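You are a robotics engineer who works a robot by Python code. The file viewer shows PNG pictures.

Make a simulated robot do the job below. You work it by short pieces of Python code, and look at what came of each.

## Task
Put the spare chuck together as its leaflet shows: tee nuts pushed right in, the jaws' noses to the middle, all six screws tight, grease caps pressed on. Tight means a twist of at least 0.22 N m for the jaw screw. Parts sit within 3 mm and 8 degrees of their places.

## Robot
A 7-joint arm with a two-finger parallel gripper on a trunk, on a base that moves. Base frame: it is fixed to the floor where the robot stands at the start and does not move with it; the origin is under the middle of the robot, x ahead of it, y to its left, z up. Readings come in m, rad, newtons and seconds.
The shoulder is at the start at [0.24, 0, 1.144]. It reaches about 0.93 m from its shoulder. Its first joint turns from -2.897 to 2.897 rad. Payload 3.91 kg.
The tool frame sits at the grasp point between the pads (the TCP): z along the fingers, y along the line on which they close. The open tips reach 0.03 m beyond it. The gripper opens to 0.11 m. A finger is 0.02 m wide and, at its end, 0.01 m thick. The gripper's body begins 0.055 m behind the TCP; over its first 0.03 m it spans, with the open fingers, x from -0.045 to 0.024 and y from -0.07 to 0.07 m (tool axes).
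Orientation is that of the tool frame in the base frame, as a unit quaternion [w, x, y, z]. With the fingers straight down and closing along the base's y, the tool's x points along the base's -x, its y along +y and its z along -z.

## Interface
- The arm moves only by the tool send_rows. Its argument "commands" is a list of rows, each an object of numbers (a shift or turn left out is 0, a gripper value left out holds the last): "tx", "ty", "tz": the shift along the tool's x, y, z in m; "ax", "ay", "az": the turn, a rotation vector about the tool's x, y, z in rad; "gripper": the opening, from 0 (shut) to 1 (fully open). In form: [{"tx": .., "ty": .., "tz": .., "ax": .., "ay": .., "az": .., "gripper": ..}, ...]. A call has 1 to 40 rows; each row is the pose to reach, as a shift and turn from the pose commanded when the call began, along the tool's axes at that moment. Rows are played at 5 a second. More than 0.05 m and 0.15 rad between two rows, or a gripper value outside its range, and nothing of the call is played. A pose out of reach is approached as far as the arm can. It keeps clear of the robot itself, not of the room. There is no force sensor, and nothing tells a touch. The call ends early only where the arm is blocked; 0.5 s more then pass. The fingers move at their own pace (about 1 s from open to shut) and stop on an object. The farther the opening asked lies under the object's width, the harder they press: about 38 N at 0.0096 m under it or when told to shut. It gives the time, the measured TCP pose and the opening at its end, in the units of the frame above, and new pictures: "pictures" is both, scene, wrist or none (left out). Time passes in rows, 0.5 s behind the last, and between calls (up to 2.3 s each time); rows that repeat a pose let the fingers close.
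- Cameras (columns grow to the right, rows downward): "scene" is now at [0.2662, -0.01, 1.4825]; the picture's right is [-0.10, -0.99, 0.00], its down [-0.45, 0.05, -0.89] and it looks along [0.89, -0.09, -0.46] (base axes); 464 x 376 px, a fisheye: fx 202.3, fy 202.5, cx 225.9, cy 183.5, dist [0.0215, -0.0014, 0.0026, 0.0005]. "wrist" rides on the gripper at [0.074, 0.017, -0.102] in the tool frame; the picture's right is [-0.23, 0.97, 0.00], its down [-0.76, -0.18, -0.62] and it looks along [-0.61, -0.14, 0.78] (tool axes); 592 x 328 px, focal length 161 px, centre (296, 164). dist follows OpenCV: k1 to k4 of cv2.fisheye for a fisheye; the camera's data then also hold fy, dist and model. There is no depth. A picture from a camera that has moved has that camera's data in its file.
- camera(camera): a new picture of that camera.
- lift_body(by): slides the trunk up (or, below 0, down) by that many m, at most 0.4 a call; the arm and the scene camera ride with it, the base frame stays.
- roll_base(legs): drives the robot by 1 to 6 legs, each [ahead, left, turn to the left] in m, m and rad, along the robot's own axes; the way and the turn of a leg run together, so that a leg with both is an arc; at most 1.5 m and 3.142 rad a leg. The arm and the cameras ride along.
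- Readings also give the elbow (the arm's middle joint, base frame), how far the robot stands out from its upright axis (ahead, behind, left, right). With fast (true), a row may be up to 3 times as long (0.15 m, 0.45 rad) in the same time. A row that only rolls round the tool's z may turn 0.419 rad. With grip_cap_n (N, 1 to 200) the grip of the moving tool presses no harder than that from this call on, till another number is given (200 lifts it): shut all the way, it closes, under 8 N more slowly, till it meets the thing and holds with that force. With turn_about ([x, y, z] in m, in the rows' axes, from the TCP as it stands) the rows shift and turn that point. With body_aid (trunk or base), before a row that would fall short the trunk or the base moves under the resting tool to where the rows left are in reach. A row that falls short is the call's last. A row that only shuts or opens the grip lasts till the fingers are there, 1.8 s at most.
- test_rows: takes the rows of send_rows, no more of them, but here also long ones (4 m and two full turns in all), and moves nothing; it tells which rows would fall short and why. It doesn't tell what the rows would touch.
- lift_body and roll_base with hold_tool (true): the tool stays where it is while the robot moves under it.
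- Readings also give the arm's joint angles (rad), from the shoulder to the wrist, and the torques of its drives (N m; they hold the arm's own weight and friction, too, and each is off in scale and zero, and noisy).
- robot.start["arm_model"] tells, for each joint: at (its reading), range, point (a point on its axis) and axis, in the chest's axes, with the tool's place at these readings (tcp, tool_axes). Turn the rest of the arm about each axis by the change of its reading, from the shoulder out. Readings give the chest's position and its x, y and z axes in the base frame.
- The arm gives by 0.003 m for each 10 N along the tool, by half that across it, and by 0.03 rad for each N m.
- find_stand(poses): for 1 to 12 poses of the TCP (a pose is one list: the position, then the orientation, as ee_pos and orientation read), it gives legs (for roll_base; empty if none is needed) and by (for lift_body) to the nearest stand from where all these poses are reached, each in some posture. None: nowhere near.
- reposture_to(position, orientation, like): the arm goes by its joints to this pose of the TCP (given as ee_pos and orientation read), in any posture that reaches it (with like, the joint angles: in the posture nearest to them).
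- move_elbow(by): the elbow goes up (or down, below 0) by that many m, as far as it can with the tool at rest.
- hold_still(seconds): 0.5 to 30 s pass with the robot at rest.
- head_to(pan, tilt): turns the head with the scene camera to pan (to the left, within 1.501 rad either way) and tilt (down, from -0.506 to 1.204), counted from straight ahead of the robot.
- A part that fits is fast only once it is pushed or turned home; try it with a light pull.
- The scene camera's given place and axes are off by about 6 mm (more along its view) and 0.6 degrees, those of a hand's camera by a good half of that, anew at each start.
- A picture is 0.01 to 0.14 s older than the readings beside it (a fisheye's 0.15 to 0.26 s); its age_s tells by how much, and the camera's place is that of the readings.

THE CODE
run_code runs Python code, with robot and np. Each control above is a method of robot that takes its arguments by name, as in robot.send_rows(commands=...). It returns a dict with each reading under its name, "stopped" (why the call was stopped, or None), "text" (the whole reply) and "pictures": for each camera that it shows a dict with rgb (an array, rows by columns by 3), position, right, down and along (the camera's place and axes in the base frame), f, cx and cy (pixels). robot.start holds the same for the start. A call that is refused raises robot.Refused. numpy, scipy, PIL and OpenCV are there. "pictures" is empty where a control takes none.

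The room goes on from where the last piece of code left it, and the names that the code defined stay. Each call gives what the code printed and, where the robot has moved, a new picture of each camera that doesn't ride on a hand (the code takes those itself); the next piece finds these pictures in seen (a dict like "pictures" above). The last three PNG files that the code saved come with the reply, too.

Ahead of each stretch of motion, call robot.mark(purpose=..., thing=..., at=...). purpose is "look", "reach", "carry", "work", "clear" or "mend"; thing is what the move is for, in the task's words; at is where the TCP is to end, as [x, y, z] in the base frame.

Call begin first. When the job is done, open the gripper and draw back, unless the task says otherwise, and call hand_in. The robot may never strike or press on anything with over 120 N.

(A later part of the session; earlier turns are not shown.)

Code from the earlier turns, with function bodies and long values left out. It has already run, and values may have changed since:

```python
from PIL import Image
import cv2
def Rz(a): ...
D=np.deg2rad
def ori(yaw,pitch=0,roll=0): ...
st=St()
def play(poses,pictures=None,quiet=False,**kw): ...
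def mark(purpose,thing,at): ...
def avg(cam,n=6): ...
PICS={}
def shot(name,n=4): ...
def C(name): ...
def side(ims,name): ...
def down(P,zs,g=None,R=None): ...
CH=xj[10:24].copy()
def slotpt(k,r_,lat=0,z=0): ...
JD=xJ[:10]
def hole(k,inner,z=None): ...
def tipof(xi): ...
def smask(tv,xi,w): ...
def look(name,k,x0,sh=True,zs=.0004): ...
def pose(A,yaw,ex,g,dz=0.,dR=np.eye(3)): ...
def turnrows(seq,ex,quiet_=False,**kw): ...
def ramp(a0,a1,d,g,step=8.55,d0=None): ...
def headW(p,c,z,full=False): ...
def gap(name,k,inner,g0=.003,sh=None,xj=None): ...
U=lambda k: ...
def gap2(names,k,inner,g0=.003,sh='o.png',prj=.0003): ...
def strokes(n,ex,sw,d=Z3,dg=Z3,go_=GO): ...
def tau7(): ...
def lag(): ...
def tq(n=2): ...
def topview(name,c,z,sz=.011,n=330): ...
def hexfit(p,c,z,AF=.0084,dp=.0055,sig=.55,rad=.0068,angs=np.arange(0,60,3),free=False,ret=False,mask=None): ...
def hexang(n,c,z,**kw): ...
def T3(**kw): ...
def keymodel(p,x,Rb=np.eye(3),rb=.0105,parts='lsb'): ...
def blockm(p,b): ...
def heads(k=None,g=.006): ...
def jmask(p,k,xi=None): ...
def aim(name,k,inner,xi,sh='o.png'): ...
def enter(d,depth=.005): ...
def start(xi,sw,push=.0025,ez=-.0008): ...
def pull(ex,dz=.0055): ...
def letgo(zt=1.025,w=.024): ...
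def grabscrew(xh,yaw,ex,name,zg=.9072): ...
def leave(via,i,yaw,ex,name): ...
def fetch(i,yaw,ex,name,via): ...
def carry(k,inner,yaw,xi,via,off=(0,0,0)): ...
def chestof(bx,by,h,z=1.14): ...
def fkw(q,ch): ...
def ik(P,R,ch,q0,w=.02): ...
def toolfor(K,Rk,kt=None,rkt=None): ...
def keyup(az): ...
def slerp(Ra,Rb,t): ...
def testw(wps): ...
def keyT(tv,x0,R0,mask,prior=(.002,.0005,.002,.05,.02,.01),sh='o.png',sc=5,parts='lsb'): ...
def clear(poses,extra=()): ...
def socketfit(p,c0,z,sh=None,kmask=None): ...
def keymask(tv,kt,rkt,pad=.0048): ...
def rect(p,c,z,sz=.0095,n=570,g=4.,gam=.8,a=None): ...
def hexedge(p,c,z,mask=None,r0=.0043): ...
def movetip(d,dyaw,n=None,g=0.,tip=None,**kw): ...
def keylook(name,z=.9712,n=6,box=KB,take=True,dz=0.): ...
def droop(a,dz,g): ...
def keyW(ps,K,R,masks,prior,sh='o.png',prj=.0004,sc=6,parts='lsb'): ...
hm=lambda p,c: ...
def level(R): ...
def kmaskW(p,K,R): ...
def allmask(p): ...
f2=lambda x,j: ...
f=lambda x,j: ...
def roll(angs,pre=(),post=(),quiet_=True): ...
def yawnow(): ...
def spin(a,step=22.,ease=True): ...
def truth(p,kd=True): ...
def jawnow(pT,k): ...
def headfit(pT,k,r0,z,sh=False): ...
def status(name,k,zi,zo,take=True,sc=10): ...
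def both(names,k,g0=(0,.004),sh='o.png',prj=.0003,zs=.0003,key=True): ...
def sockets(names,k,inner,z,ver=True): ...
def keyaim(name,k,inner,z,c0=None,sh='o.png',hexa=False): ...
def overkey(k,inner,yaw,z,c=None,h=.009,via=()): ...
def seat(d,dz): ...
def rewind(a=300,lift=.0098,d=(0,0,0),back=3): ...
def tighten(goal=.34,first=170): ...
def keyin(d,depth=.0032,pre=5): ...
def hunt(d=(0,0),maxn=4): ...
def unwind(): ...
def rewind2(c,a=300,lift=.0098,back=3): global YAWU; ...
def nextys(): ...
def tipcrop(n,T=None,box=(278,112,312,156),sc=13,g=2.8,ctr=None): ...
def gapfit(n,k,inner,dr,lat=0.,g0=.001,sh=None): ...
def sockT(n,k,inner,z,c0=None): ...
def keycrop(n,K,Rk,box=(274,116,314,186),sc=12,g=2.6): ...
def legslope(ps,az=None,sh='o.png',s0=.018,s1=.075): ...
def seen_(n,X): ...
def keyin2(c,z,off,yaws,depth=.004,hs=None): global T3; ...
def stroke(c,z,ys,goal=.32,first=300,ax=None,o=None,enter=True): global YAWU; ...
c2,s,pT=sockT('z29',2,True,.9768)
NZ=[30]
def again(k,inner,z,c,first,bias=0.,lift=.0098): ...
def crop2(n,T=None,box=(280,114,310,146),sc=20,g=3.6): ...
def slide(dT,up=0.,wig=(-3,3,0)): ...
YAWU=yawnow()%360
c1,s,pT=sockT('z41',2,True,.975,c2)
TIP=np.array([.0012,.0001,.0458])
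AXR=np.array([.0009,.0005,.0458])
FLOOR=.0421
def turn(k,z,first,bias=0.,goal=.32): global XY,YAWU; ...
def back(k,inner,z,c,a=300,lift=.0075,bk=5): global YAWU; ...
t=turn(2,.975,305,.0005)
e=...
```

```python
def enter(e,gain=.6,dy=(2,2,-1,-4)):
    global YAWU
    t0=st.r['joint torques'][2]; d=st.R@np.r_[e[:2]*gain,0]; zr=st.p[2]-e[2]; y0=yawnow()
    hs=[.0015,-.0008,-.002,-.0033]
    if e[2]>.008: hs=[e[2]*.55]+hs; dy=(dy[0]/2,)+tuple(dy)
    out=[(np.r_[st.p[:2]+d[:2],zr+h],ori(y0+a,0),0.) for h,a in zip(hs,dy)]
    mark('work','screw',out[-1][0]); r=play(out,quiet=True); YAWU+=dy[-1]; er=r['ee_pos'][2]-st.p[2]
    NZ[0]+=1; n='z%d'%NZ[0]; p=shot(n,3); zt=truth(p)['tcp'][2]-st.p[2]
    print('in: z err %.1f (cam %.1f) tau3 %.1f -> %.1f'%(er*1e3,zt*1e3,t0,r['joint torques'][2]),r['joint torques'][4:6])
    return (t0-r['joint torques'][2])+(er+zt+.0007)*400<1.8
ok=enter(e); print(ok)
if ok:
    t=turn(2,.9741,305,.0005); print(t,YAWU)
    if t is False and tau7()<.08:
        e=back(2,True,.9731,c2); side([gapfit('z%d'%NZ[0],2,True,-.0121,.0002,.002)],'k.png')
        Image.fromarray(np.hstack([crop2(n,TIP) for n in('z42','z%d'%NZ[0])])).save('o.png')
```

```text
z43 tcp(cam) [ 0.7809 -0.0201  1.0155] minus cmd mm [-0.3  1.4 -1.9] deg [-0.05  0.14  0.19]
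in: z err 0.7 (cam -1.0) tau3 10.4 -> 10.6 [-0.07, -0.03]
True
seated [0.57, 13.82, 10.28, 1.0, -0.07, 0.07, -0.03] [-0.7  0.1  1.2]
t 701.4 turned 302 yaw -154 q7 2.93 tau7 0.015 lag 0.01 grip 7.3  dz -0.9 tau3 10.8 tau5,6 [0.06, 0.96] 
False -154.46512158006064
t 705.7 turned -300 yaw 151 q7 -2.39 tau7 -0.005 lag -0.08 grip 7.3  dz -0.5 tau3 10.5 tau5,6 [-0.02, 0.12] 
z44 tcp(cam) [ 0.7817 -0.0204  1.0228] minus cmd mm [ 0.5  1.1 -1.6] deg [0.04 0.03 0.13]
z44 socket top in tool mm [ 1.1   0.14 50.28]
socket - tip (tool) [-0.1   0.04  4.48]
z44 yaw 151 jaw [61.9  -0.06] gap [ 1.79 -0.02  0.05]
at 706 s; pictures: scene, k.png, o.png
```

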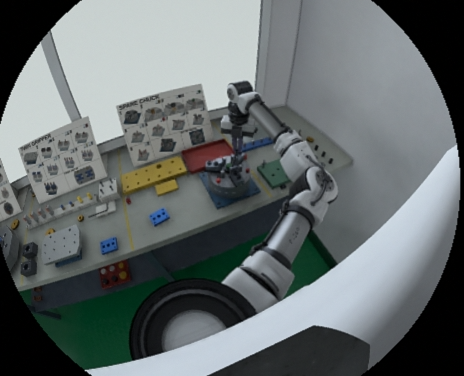

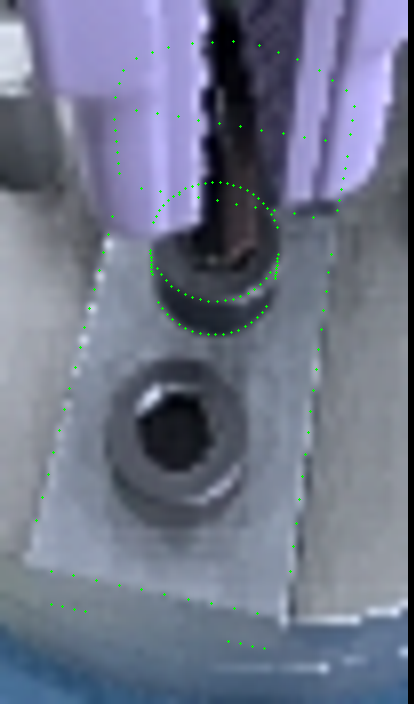

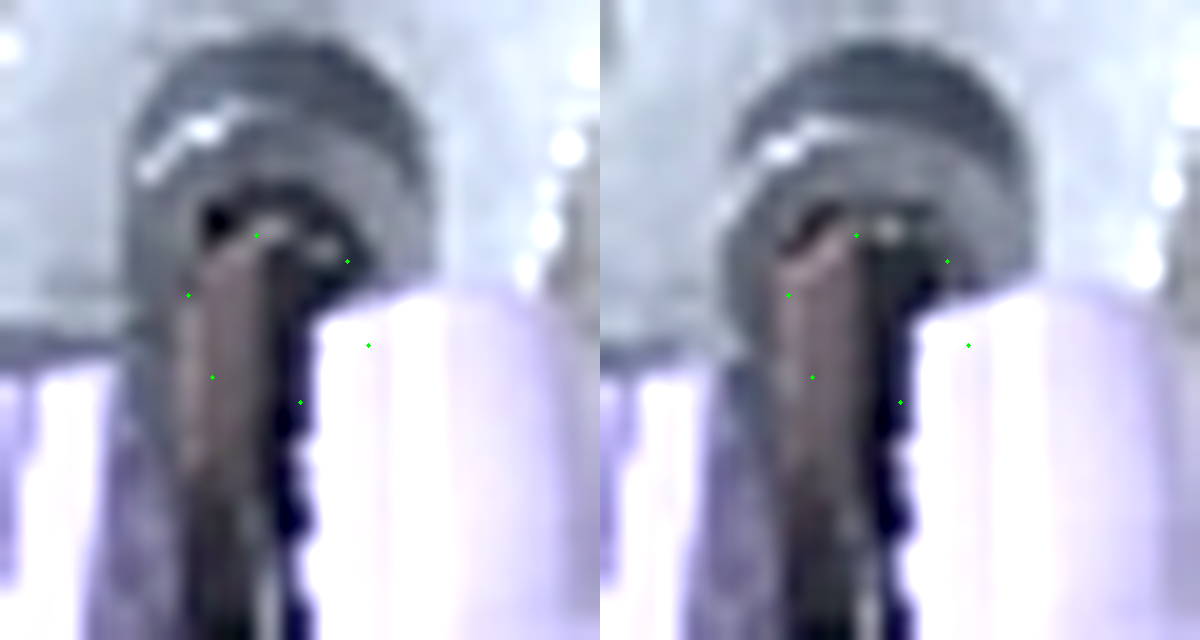

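```python
ok=enter(e); print(ok)
if ok:
    t=turn(2,.9731,170,.0005); print(t,YAWU)
    if t is False and tau7()<.12:
        e=back(2,True,.9720,c2); side([gapfit('z%d'%NZ[0],2,True,-.0121,.0002,.001)],'k.png')
        Image.fromarray(np.hstack([crop2(n,TIP) for n in('z44','z%d'%NZ[0])])).save('o.png')
```

```text
z45 tcp(cam) [ 0.7816 -0.0211  1.0179] minus cmd mm [0.5 0.4 1.3] deg [-0.05 -0.23  0.03]
in: z err 1.5 (cam 1.5) tau3 10.5 -> 8.9 [0.0, -0.1]
False
at 707 s; pictures: scene
```

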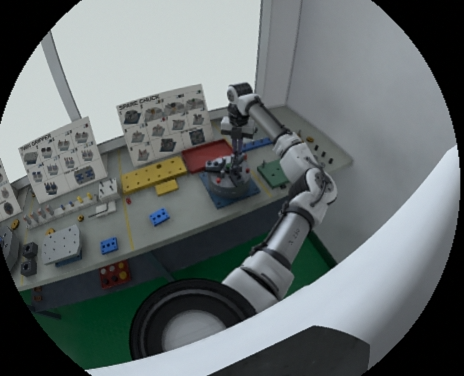

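```python
shot('z45',8); c1,s,pT=sockT('z45',2,True,.973,c2); sockT('z43',2,True,.974,c2); sockT('z41',2,True,.975,c2)
Image.fromarray(np.hstack([crop2(n,TIP) for n in('z41','z43','z45')])).save('o.png')
c,s_,p=sockT('z44',2,True,.973,c2); c_,s_,p_=sockT('z42',2,True,.974,c2)
Image.fromarray(np.hstack([rect(p_,c_,.974,n=500,a=2.4),rect(p,c,.973,n=500,a=2.4)])).save('k.png')
```

```text
z45 tcp(cam) [ 0.7816 -0.0211  1.0179] minus cmd mm [0.5 0.4 1.3] deg [-0.05 -0.23  0.03]
z45 socket top in tool mm [ 1.    0.03 45.12]
z43 socket top in tool mm [ 1.66  0.42 42.38]
z41 socket top in tool mm [ 1.27  0.3  43.37]
z44 socket top in tool mm [ 1.06  0.13 50.38]
z42 socket top in tool mm [ 1.54 -0.06 50.51]
at 707 s; pictures: o.png, k.png
```

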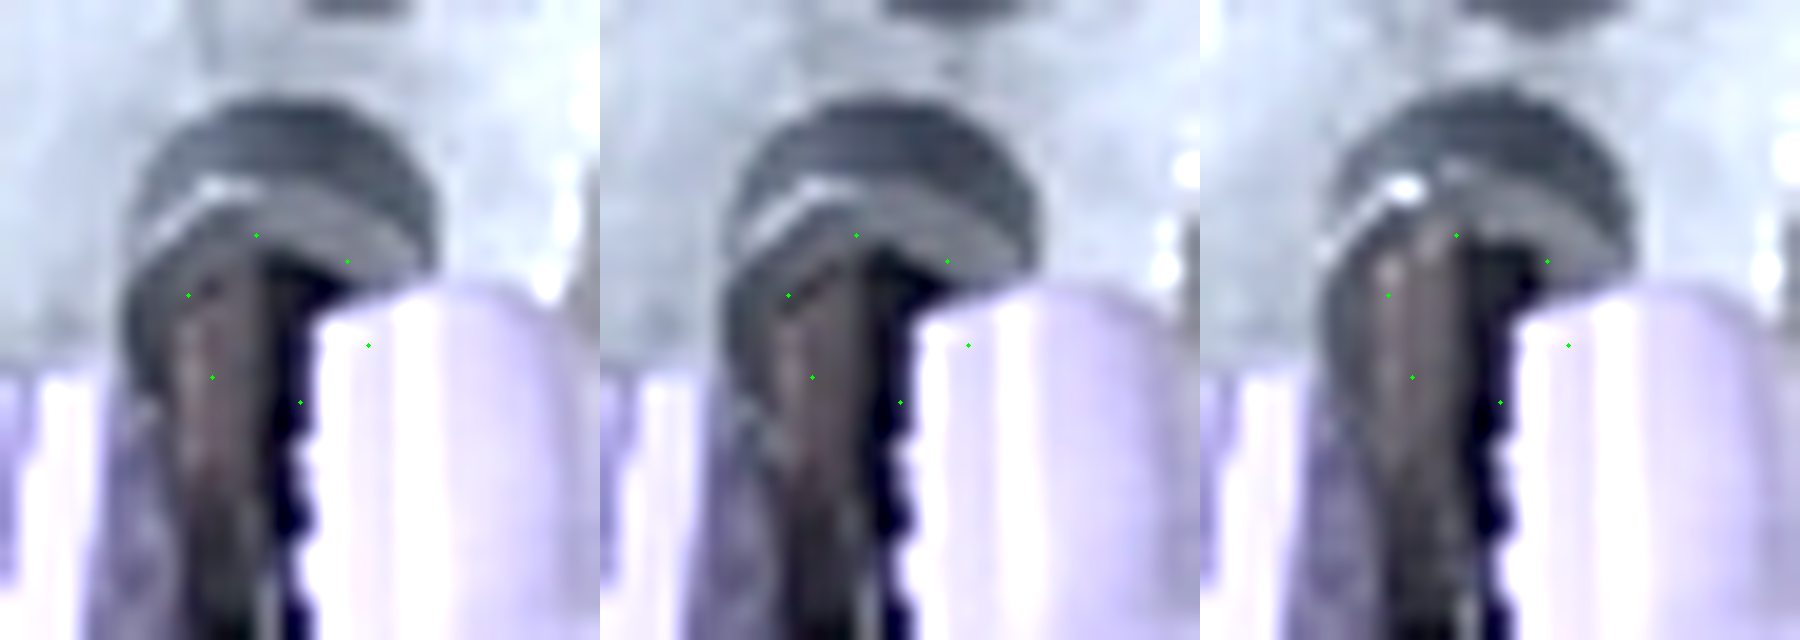

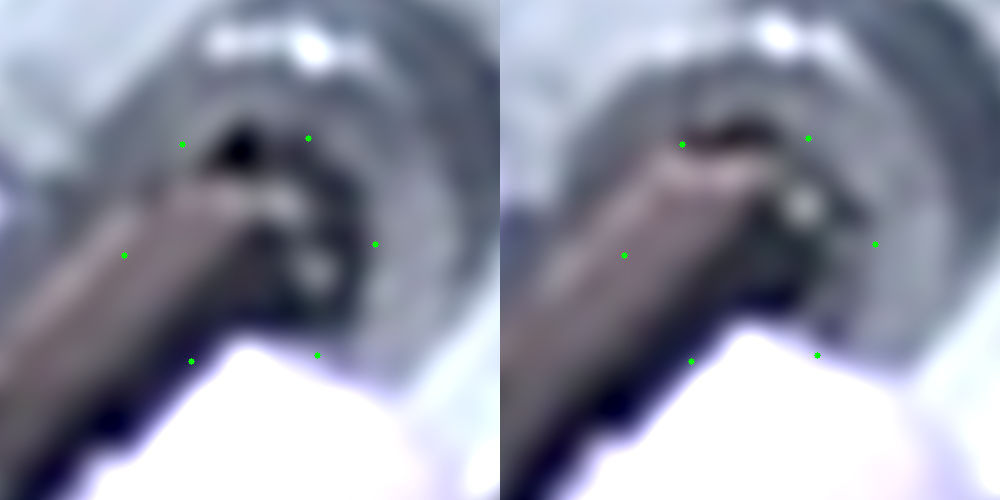

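```python
TIP=np.array([.0015,.0003,.0456])
def isin(t0=10.5):
    r=st.r; er=r['ee_pos'][2]-st.p[2]; NZ[0]+=1; n='z%d'%NZ[0]; p=shot(n,3); zt=truth(p)['tcp'][2]-st.p[2]
    print('z err %.1f (cam %.1f) tau3 %.1f'%(er*1e3,zt*1e3,r['joint torques'][2])); return (t0-r['joint torques'][2])+(er+zt+.0007)*400<1.6
y0=yawnow(); slide([-.0006,-.0003],0.,wig=(-4,-8,-3,2)); YAWU+=yawnow()-y0
ok=isin(); print(ok); sockT('z%d'%NZ[0],2,True,.973,c2)
if ok:
    t=turn(2,.9731,170,.0005); print(t,YAWU)
    if t is False and tau7()<.12:
        e=back(2,True,.9720,c2); side([gapfit('z%d'%NZ[0],2,True,-.0121,.0002,.001)],'k.png')
        Image.fromarray(np.hstack([crop2(n,TIP) for n in('z44','z%d'%NZ[0])])).save('o.png')
```

```text
slid [-0.1  0.2  0.4] [-0.17, 13.77, 9.61, 0.39, -0.13, 0.49, -0.01]
z46 tcp(cam) [ 0.7808 -0.0197  1.0181] minus cmd mm [-0.1  1.2  1.4] deg [0.14 0.02 0.21]
z err 0.4 (cam 1.0) tau3 9.6
False
z46 socket top in tool mm [ 2.07  0.32 44.58]
at 708 s; pictures: scene
```

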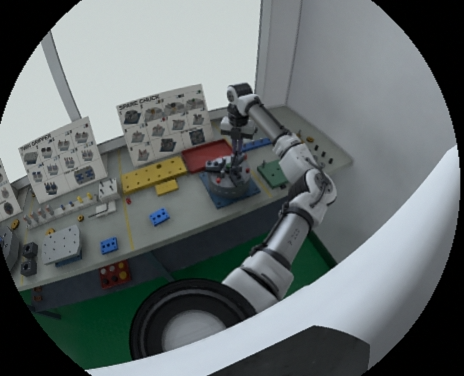

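```python
shot('z46',8); c1,s,pT=sockT('z46',2,True,.973,c2); print(pT['tcp']-st.p,yawnow())
Image.fromarray(np.hstack([crop2(n,TIP) for n in('z43','z45','z46')])).save('o.png')
```

```text
z46 tcp(cam) [ 0.7808 -0.0197  1.0181] minus cmd mm [-0.1  1.2  1.4] deg [0.14 0.02 0.21]
z46 socket top in tool mm [ 2.06  0.33 44.57]
[-0.0008  0.0017  0.0009] 144.53487841993936
at 708 s; pictures: o.png
```

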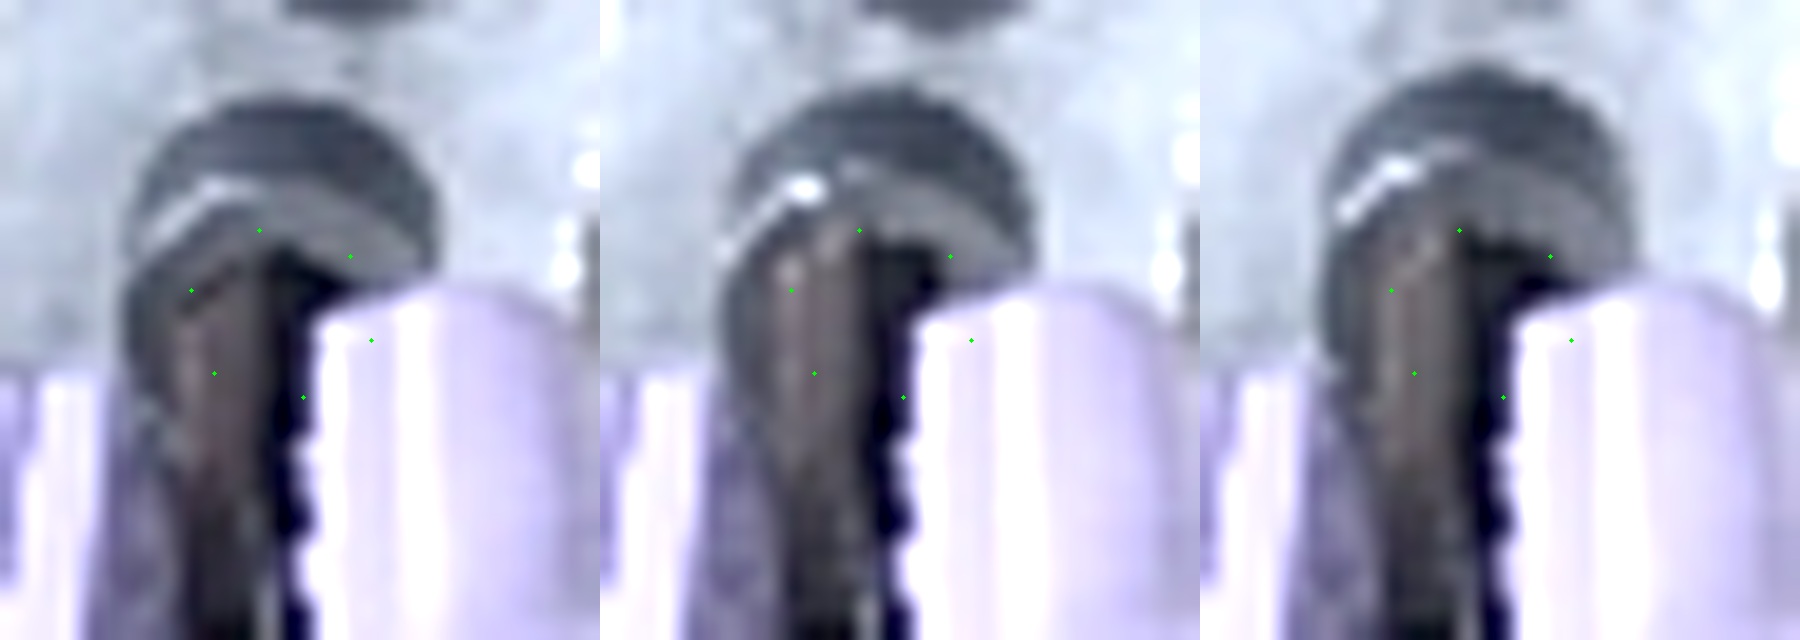

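```python
y0=yawnow(); slide([.0003,0],-.001,wig=(-7,-14,-20,-14,-7)); YAWU+=yawnow()-y0
ok=isin(); print(ok,YAWU); c1,s,pT=sockT('z%d'%NZ[0],2,True,.973,c2)
Image.fromarray(np.hstack([crop2(n,TIP) for n in('z43','z46','z%d'%NZ[0])])).save('o.png')
```

```text
slid [ 0.2 -0.2 -1.3] [1.27, 14.01, 10.87, 1.15, -0.11, 0.19, -0.04]
z47 tcp(cam) [ 0.7808 -0.022   1.0141] minus cmd mm [-0.1 -0.8 -1.5] deg [ 0.11 -0.28  0.07]
z err -1.3 (cam -0.6) tau3 10.9
True 151.53487841993936
z47 socket top in tool mm [ 2.19  0.43 42.07]
at 709 s; pictures: scene, o.png
```

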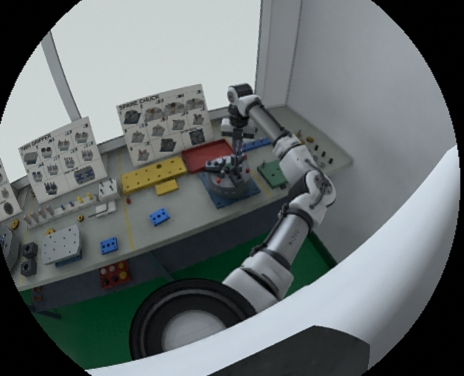

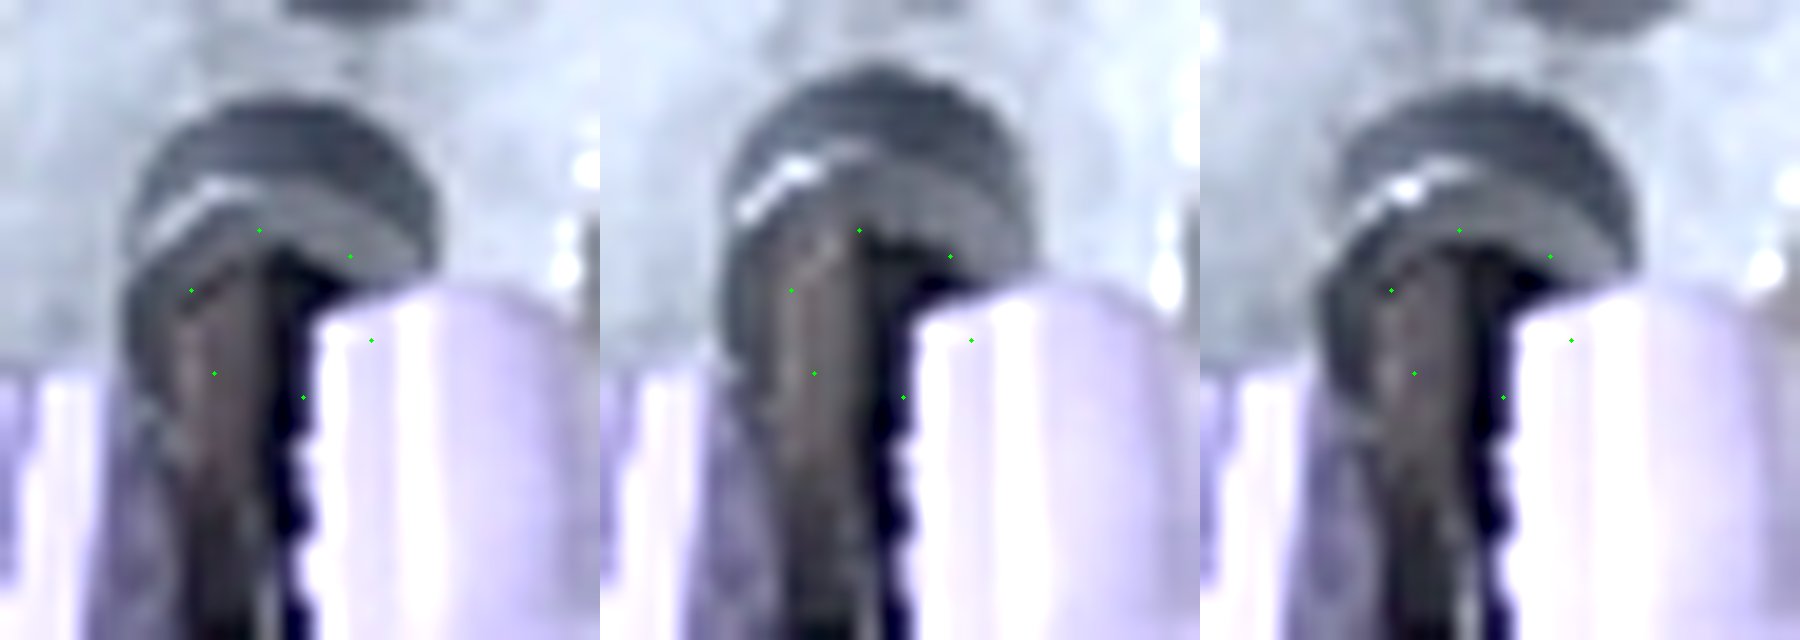

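```python
TIP=np.array([.0021,.0004,.0452])
t=turn(2,.973,170,.0005); print(t,YAWU)
```

```text
seated [0.0, 14.53, 10.45, 0.89, -0.23, 0.58, -0.07] [ 0.1 -0.4 -1.5]
t 711.9 turned 170 yaw -18 q7 0.56 tau7 0.325 lag 0.63 grip 8.5  dz -0.5 tau3 10.5 tau5,6 [0.54, -0.24] 
True -18.465121580060643
at 712 s; pictures: scene
```

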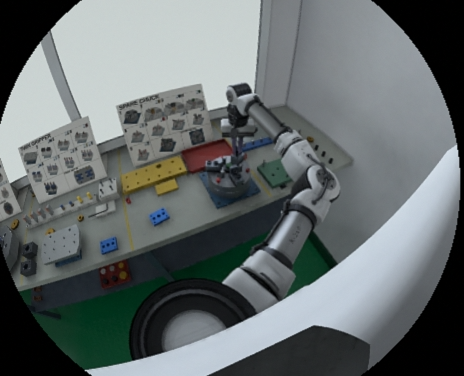

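```python
r=robot.hold_still(seconds=.5); print(r['joint torques'],r['grip_width'])
shot('z48',8); NZ[0]=48
c1,s,pT=sockT('z48',2,True,.9712,c2); print(pT['tcp'],pT['tcp']-st.p)
x=both(['z48'],2,(.0005,.0055))
side([gapfit('z48',2,True,-.0121,.0002,.001)],'k.png')
```

```text
[-0.64, 13.7, 10.23, 0.95, 0.82, -0.33, 0.24] 0.0085
z48 tcp(cam) [ 0.7841 -0.0219  1.0156] minus cmd mm [ 2.7 -0.8 -0.2] deg [-0.54 -0.1   0.56]
z48 socket top in tool mm [ 0.19 -0.24 43.66]
[ 0.7826 -0.0222  1.0149] [ 0.0012 -0.0011 -0.0009]
['z48'] jaw r,lat,yaw,z [62.18 -1.2  -4.2  -0.02] 
 inner r,lat,gap [51.53 -0.28  0.99] outer [74.45  0.    5.5 ] mid r 62.99 shifts [-0. -0. -0.]
z48 yaw -18 jaw [62.26 -1.2 ] gap [4.52 0.   0.03]
at 712 s; pictures: scene, o.png, k.png
```

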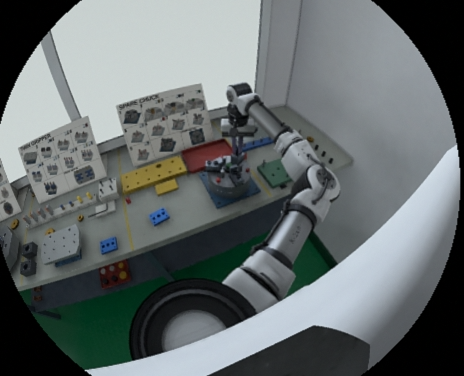

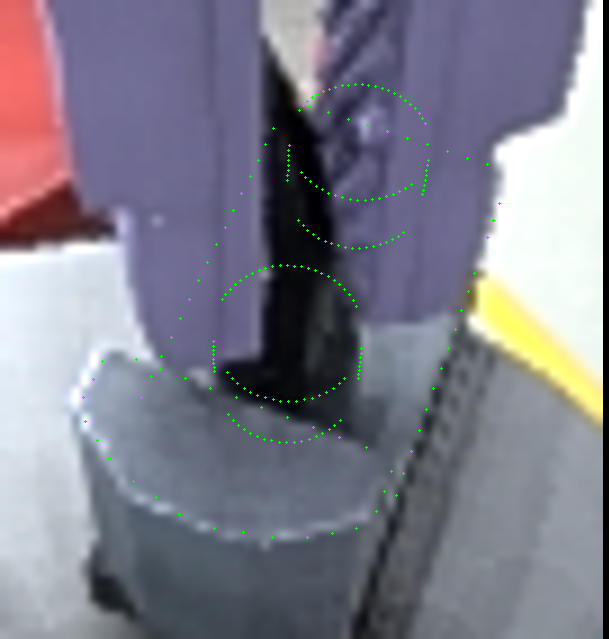

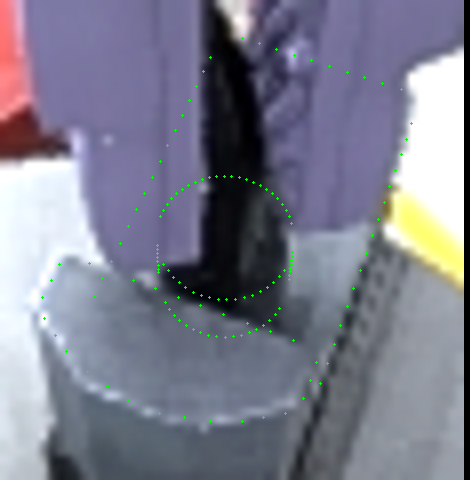

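```python
mark('clear','hex key',st.p+[0,0,.02]); roll([-7,-14]); 
if tau7()>.09 or st.r['grip_width']>.0076: roll([-4])
YAWU=yawnow()
co2=slotpt(2,.0745,0)[:2]; R=ori(94,0); P=np.r_[co2,.9767+.0095]-R@TIP-np.array([-.0003,.0003,-.0008])
P0=st.p.copy(); y0=YAWU; mark('carry','hex key',P-[0,0,.012])
out=down(P0,[P0[2]+.004,P0[2]+.012],0.); n=12
for i in range(1,n+1):
    t=i/n; s=t*t*(3-2*t); out.append((np.r_[P0[:2]+(P[:2]-P0[:2])*s,min(P[2]+.001*(i<n),P0[2]+.012+.005*i)],ori(y0+(94-y0)*t,0),0.))
r=play(out); YAWU=94
shot('z49',8); NZ[0]=49
c1,s,pT=sockT('z49',2,False,.9767,co2); print(pT['tcp'],pT['tcp']-st.p)
x=both(['z49','z44','z30','z14'][:1],2,(.0005,.0055))
Image.fromarray(np.hstack([crop2(n,TIP) for n in('z42','z44','z49')])).save('t.png')
ps=avg('scene',12); legslope(ps,94,'k.png')
```

```text
t 713.1 turned -14 yaw -4 q7 0.32 tau7 0.015 lag -0.24 grip 7.2  dz -0.4 tau3 11.0 tau5,6 [0.6, 0.28] 
t 716.2 pos [ 0.7974 -0.0386  1.0324] err mm [0.5 0.1 0.2] rot err deg [ 0.17 -0.16 -0.03] grip 0.0072 stopped None
   q [1.178, 1.524, -1.307, 1.237, 1.442, -1.803, -1.471] tau [0.33, 15.05, 10.42, 0.85, 0.15, -0.13, -0.08] elbow [0.4474, -0.0648, 1.1581]
z49 tcp(cam) [ 0.7974 -0.0385  1.0323] minus cmd mm [0.5 0.1 0.1] deg [ 0.21  0.01 -0.12]
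z49 socket top in tool mm [ 4.04  0.5  55.59]
[ 0.7977 -0.0375  1.0323] [0.0008 0.0012 0.0001]
['z49'] jaw r,lat,yaw,z [63.09  0.04 -3.    0.59] 
 inner r,lat,gap [50.85  0.58  0.48] outer [76.37 -0.26  7.02] mid r 63.61 shifts [ 0.  -0.   0.6]
[ 0.   0.   1.   1.   0.  -0.5  0.   1.   0.  -1.   0.   0.5  0.   0.
 -0.5  0. ]
slope deg -0.5  at corner 0.5 mm
at 716 s; pictures: scene, o.png, t.png, k.png
```

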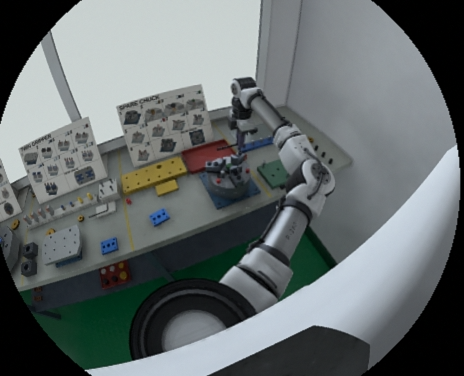

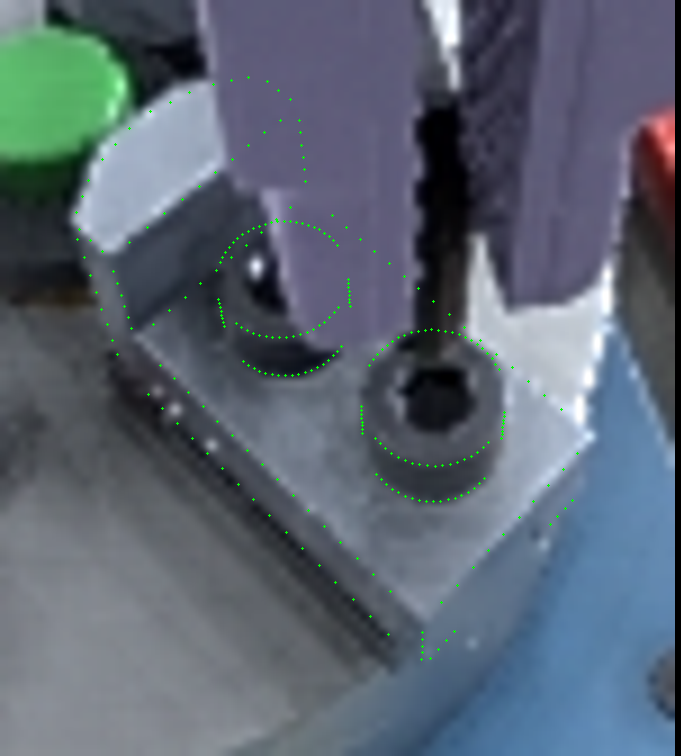

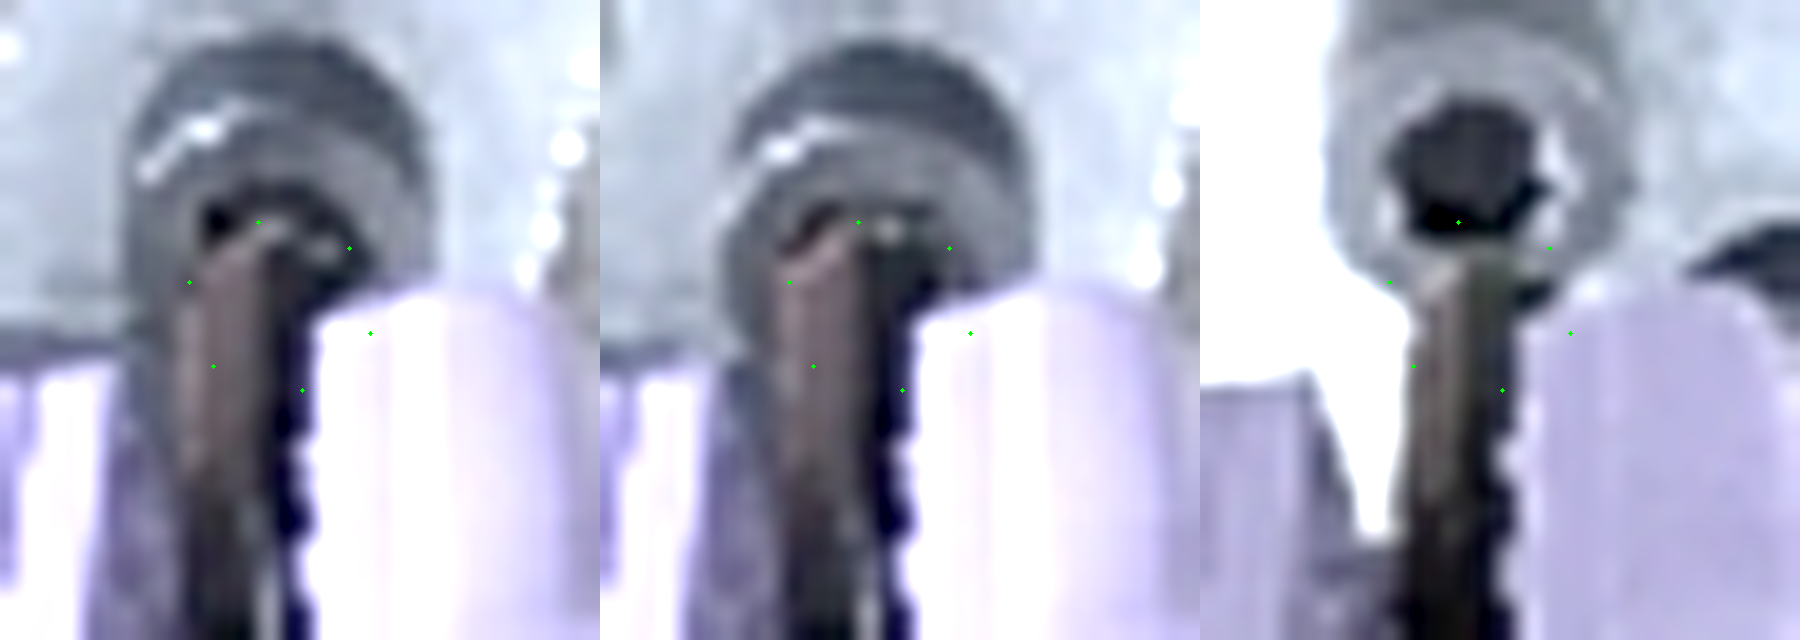

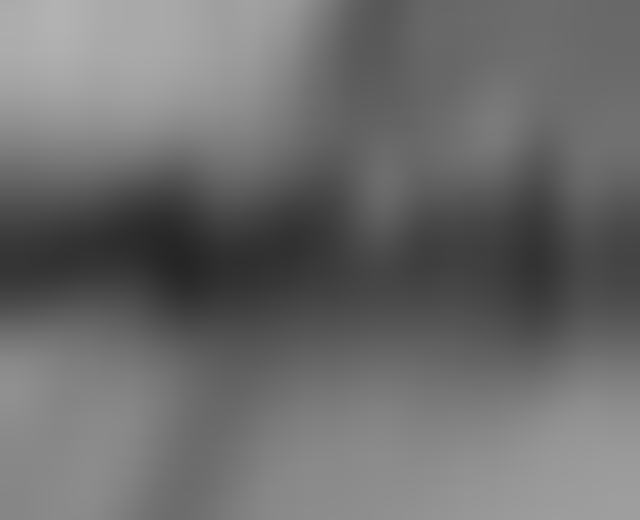

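```python
print(CH, JD)
for n in('z49','z48','z44','z47','z30'):
    p=truth(C(n)); print(n,np.round((p['tcp']-PICS[n]['cmd'][0])*1e3,2))
x=both(['z49','z48'],2,(.0005,.0055),sh=None)
x=both(['z49'],0,(.000,.000),sh=None); x=both(['z49'],1,(.000,.005),sh=None)
p=truth(C('z49')); im=PICS['z49']['rgb']
Image.fromarray(cv2.resize((np.clip(im[40:230,200:460].astype(float)*1.6/255,0,1)**.8*255).astype(np.uint8),None,fx=6,fy=6,interpolation=cv2.INTER_CUBIC)[::-1,::-1]).save('o.png')
```

```text
[0.7511 0.0188 0.9315 0.128  0.0837 0.0173 0.0417 0.0042 0.9438 0.0292
 0.0839 0.0158 0.0064 0.0401] [ 0.0256 -0.0236  0.0148  0.0174  0.0375  0.0124  0.0051 -0.0304 -0.0364
 -0.0344]
z49 [0.84 1.19 0.11]
z48 [ 1.18 -1.07 -0.95]
z44 [-0.53  1.48 -1.02]
z47 [-1.4   0.77 -0.56]
z30 [-0.81  0.77 -0.48]
['z49', 'z48'] jaw r,lat,yaw,z [62.82 -0.55 -2.56  0.49] 
 inner r,lat,gap [50.99  0.61  1.12] outer [76.12 -0.85  7.  ] mid r 63.55 shifts [ 0.6  0.1  0.7 -0.6 -0.2 -0.2]
['z49'] jaw r,lat,yaw,z [61.2  0.  -5.   0. ] 
 inner r,lat,gap [48.85  0.    0.  ] outer [73.55  0.    0.  ] mid r 61.20 shifts [0. 0. 0.]
['z49'] jaw r,lat,yaw,z [63.39 -0.24 -3.38  0.14] 
 inner r,lat,gap [50.02 -0.99 -1.08] outer [72.39  2.79  9.58] mid r 61.20 shifts [ 0.  -0.   0.2]
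at 716 s; pictures: o.png
```

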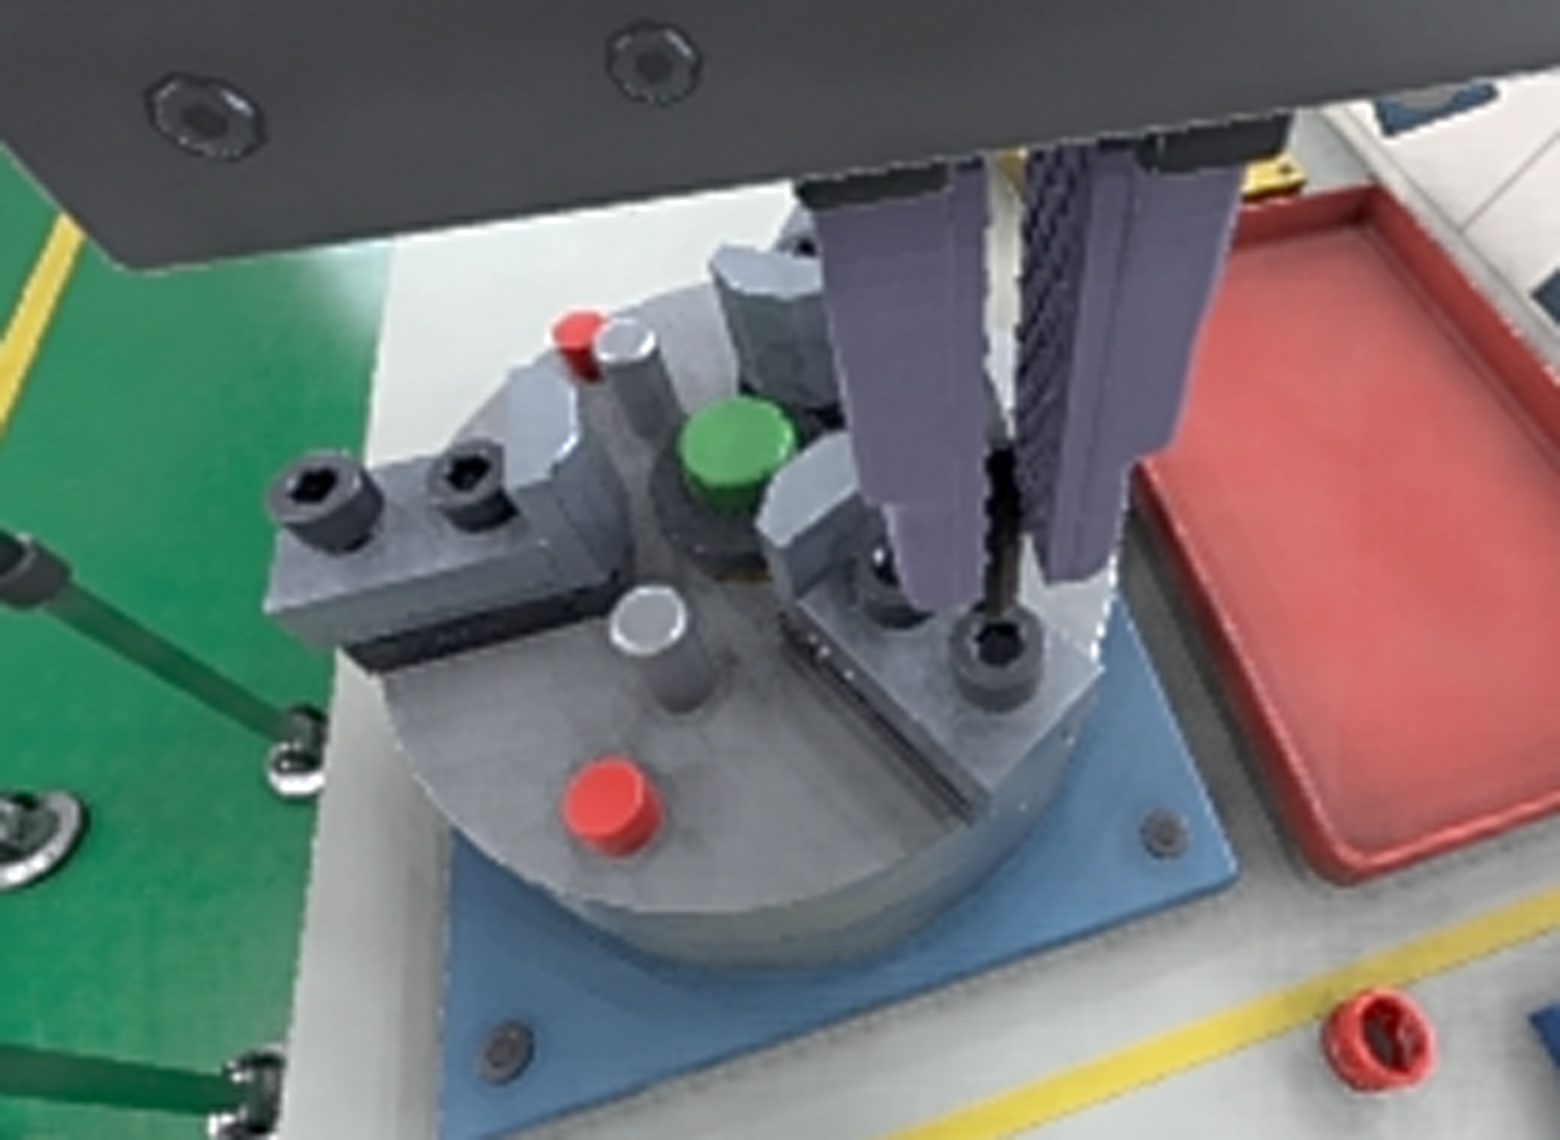

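```python
sockets(['z49'],2,False,.9770)
TIP=np.array([.00025,0.,.0455]); c1,s,pT=sockT('z49',2,False,.9770,co2); e=s-TIP
P=st.p+st.R@[e[0],e[1],e[2]-.0028]; mark('work','screw',P-[0,0,.007])
play([(st.p+(P-st.p)*[.7,.7,.4],st.R,0.),(P,st.R,0.)],quiet=True)
shot('z50',8); NZ[0]=50
c1,s,pT=sockT('z50',2,False,.9770,c1); e=s-TIP; print(e*1e3,pT['tcp']-st.p); co2=c1
Image.fromarray(np.hstack([crop2(n,TIP,g=g) for n,g in(('z42',3.6),('z49',2.6),('z50',2.6))])).save('t.png')
```

```text
z49 2 outer r,lat [75.9   0.34] hex 4.9 conf 0.07
z49 socket top in tool mm [ 4.15  0.53 55.29]
z50 tcp(cam) [ 0.7972 -0.0418  1.0248] minus cmd mm [ 0.6  0.8 -0.4] deg [ 0.24  0.06 -0.22]
z50 socket top in tool mm [ 0.53 -0.02 48.  ]
[ 0.279  -0.023   2.5028] [ 0.0005  0.0014 -0.0002]
at 717 s; pictures: scene, t.png
```

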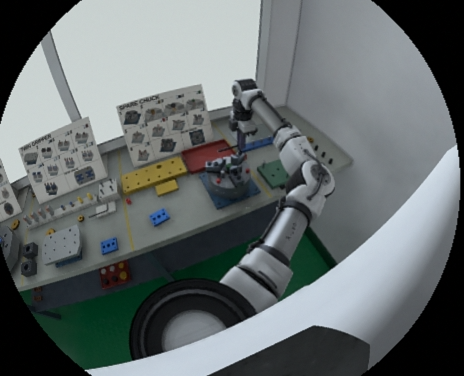

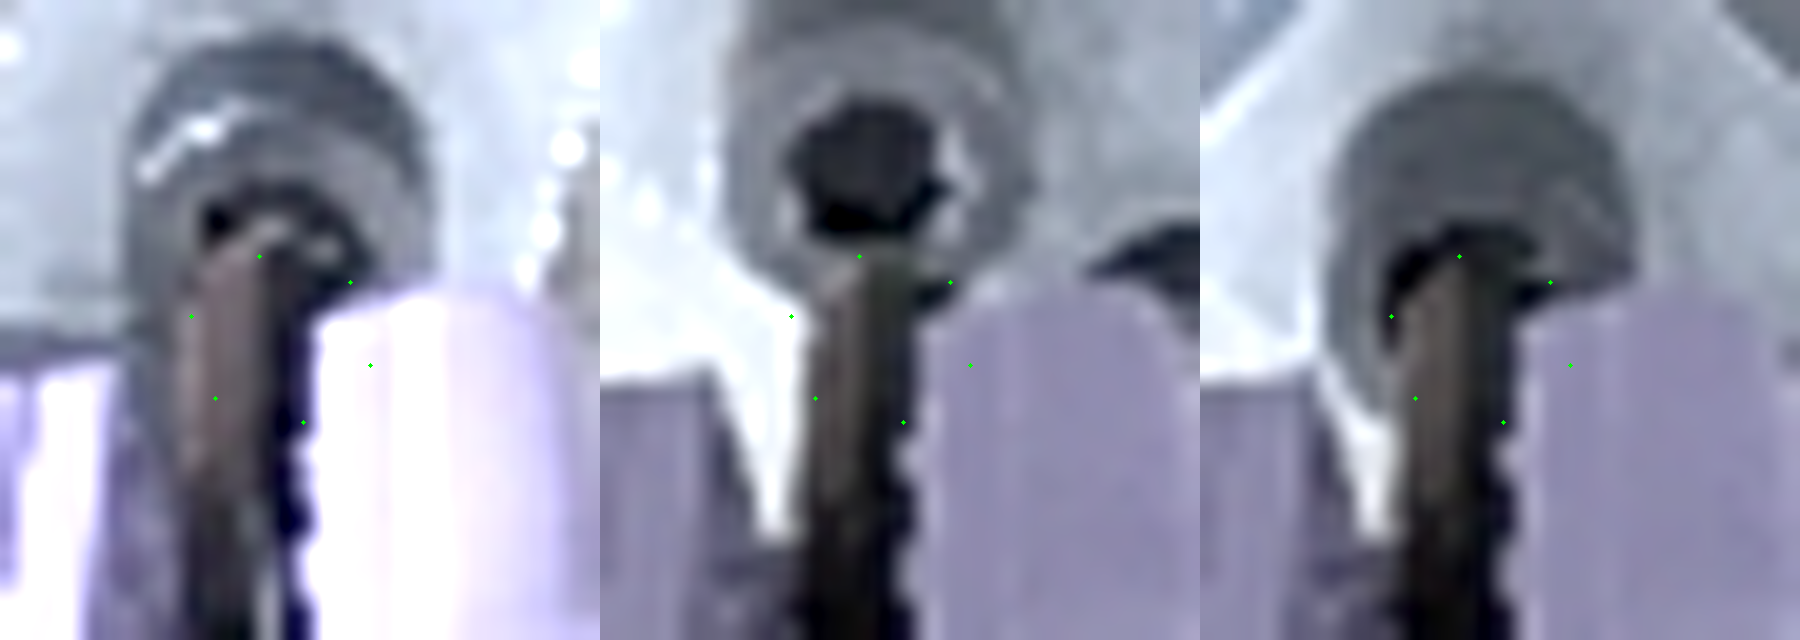

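```python
TIP=np.array([.0003,.0003,.0455]); e=s-TIP
ok=enter(e,dy=(4,4,0,-5)); print(ok); c1,s,pT=sockT('z%d'%NZ[0],2,False,.9770,co2)
Image.fromarray(np.hstack([crop2(n,TIP,g=2.8) for n in('z50','z%d'%NZ[0])])).save('t.png')
```

```text
z51 tcp(cam) [ 0.7963 -0.0422  1.0243] minus cmd mm [-0.6  0.5  4.9] deg [ 0.28 -0.14  0.38]
in: z err 3.9 (cam 5.0) tau3 10.0 -> 6.8 [-0.3, 0.67]
False
z51 socket top in tool mm [ 0.45 -0.38 47.38]
at 718 s; pictures: scene, t.png
```

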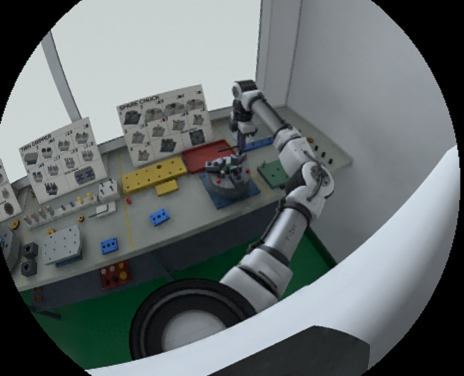

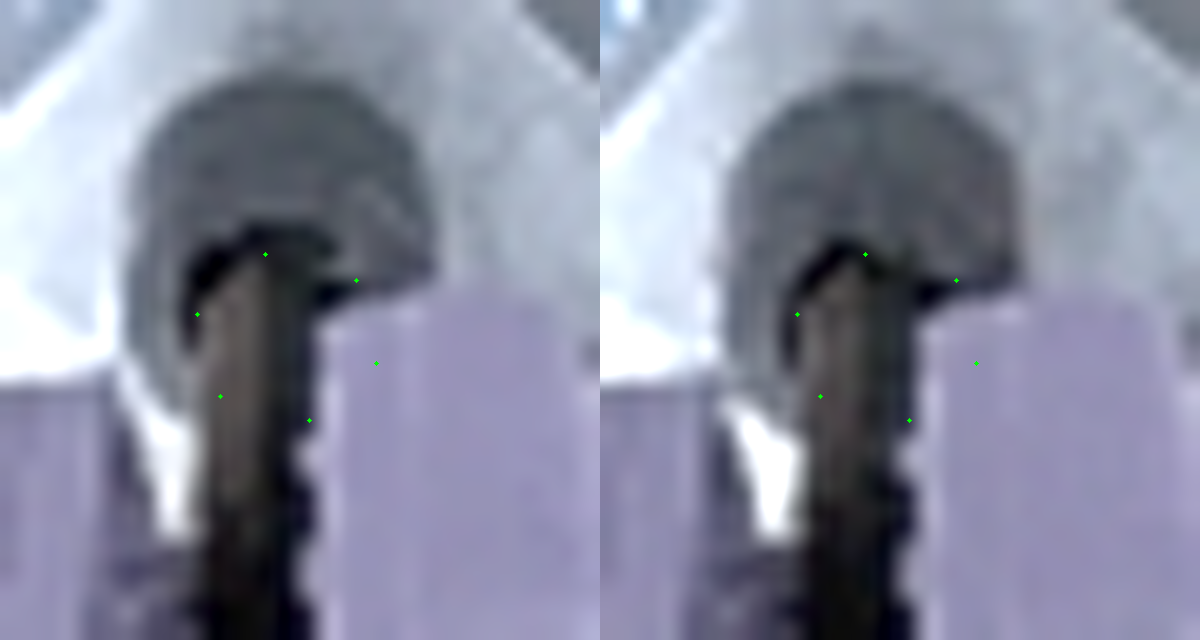

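```python
TIP=np.array([-.0005,.0003,.0474])
y0=yawnow(); slide([.0008,-.0005],.0019,wig=(-5,-10,-5,0)); YAWU+=yawnow()-y0
ok=isin(10.2); print(ok,YAWU); c1,s,pT=sockT('z%d'%NZ[0],2,False,.9770,co2)
Image.fromarray(np.hstack([crop2(n,TIP,g=2.8) for n in('z51','z%d'%NZ[0])])).save('t.png')
```

```text
slid [ 0.9  0.1 -0.1] [-0.22, 14.5, 10.5, 0.66, 0.12, 0.02, -0.02]
z52 tcp(cam) [ 0.7971 -0.043   1.021 ] minus cmd mm [-0.2  0.5 -0.3] deg [-0.07 -0.05  0.14]
z err -0.1 (cam -0.1) tau3 10.5
True 89.0
z52 socket top in tool mm [-0.42  0.68 44.25]
at 719 s; pictures: scene, t.png
```

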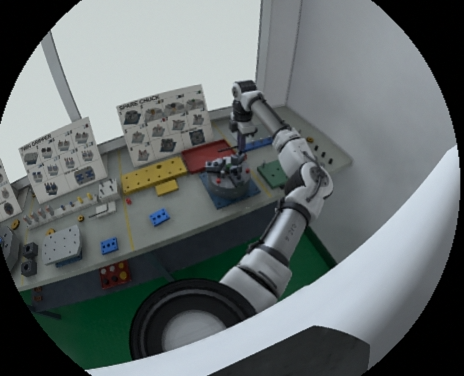

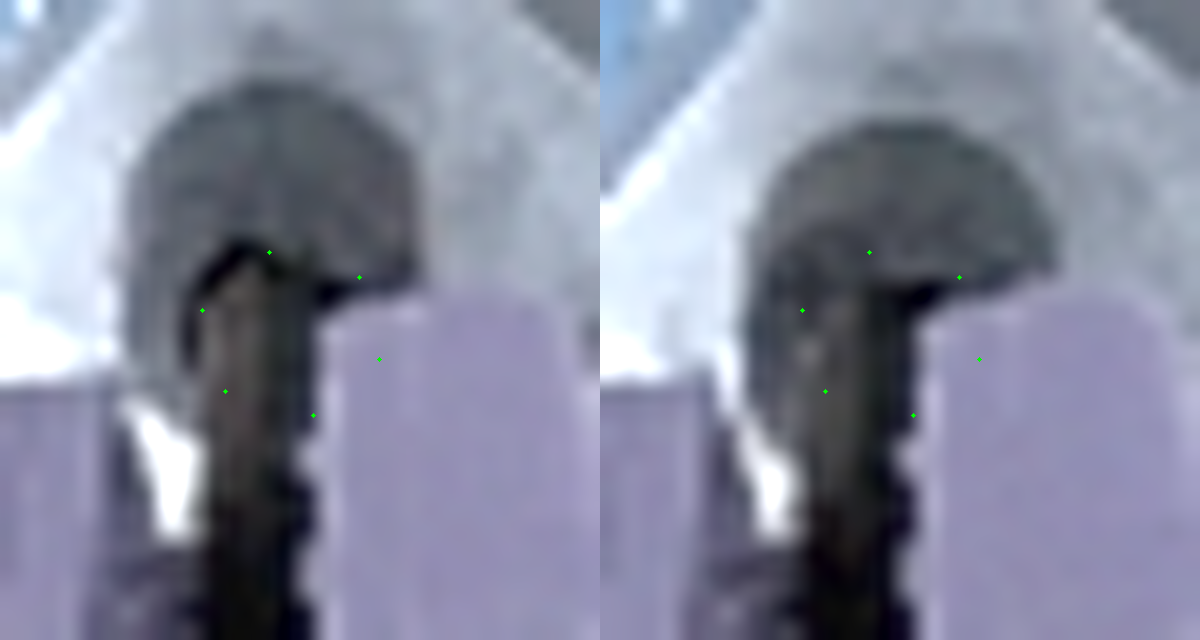

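```python
P=st.p+[0,0,-.0042]; mark('mend','hex key',P)
r=play([(st.p+[0,0,-.002],ori(91,0),0.),(P,ori(93,0),0.)],quiet=True); YAWU=93
print(r['joint torques'],np.round((r['ee_pos']-st.p)*1e3,1))
shot('z53',6); NZ[0]=53; c1,s,pT=sockT('z53',2,False,.9770,co2); print(pT['tcp']-st.p)
legslope(avg('scene',12),93,'k.png')
```

```text
[0.22, 13.58, 8.61, 0.92, 0.15, -0.12, -0.08] [1.2 0.  1.6]
z53 tcp(cam) [ 0.7968 -0.0421  1.0188] minus cmd mm [-0.5  1.5  1.7] deg [0.   0.01 0.15]
z53 socket top in tool mm [-0.52  0.65 41.49]
[0.0008 0.0014 0.0014]
[ 0.   0.   0.  -1.5 -3.  -2.5 -1.5 -2.  -2.5 -2.5 -2.5 -3.5 -4.  -3.5
 -3.  -3. ]
slope deg -3.4  at corner 0.5 mm
at 720 s; pictures: scene, k.png
```

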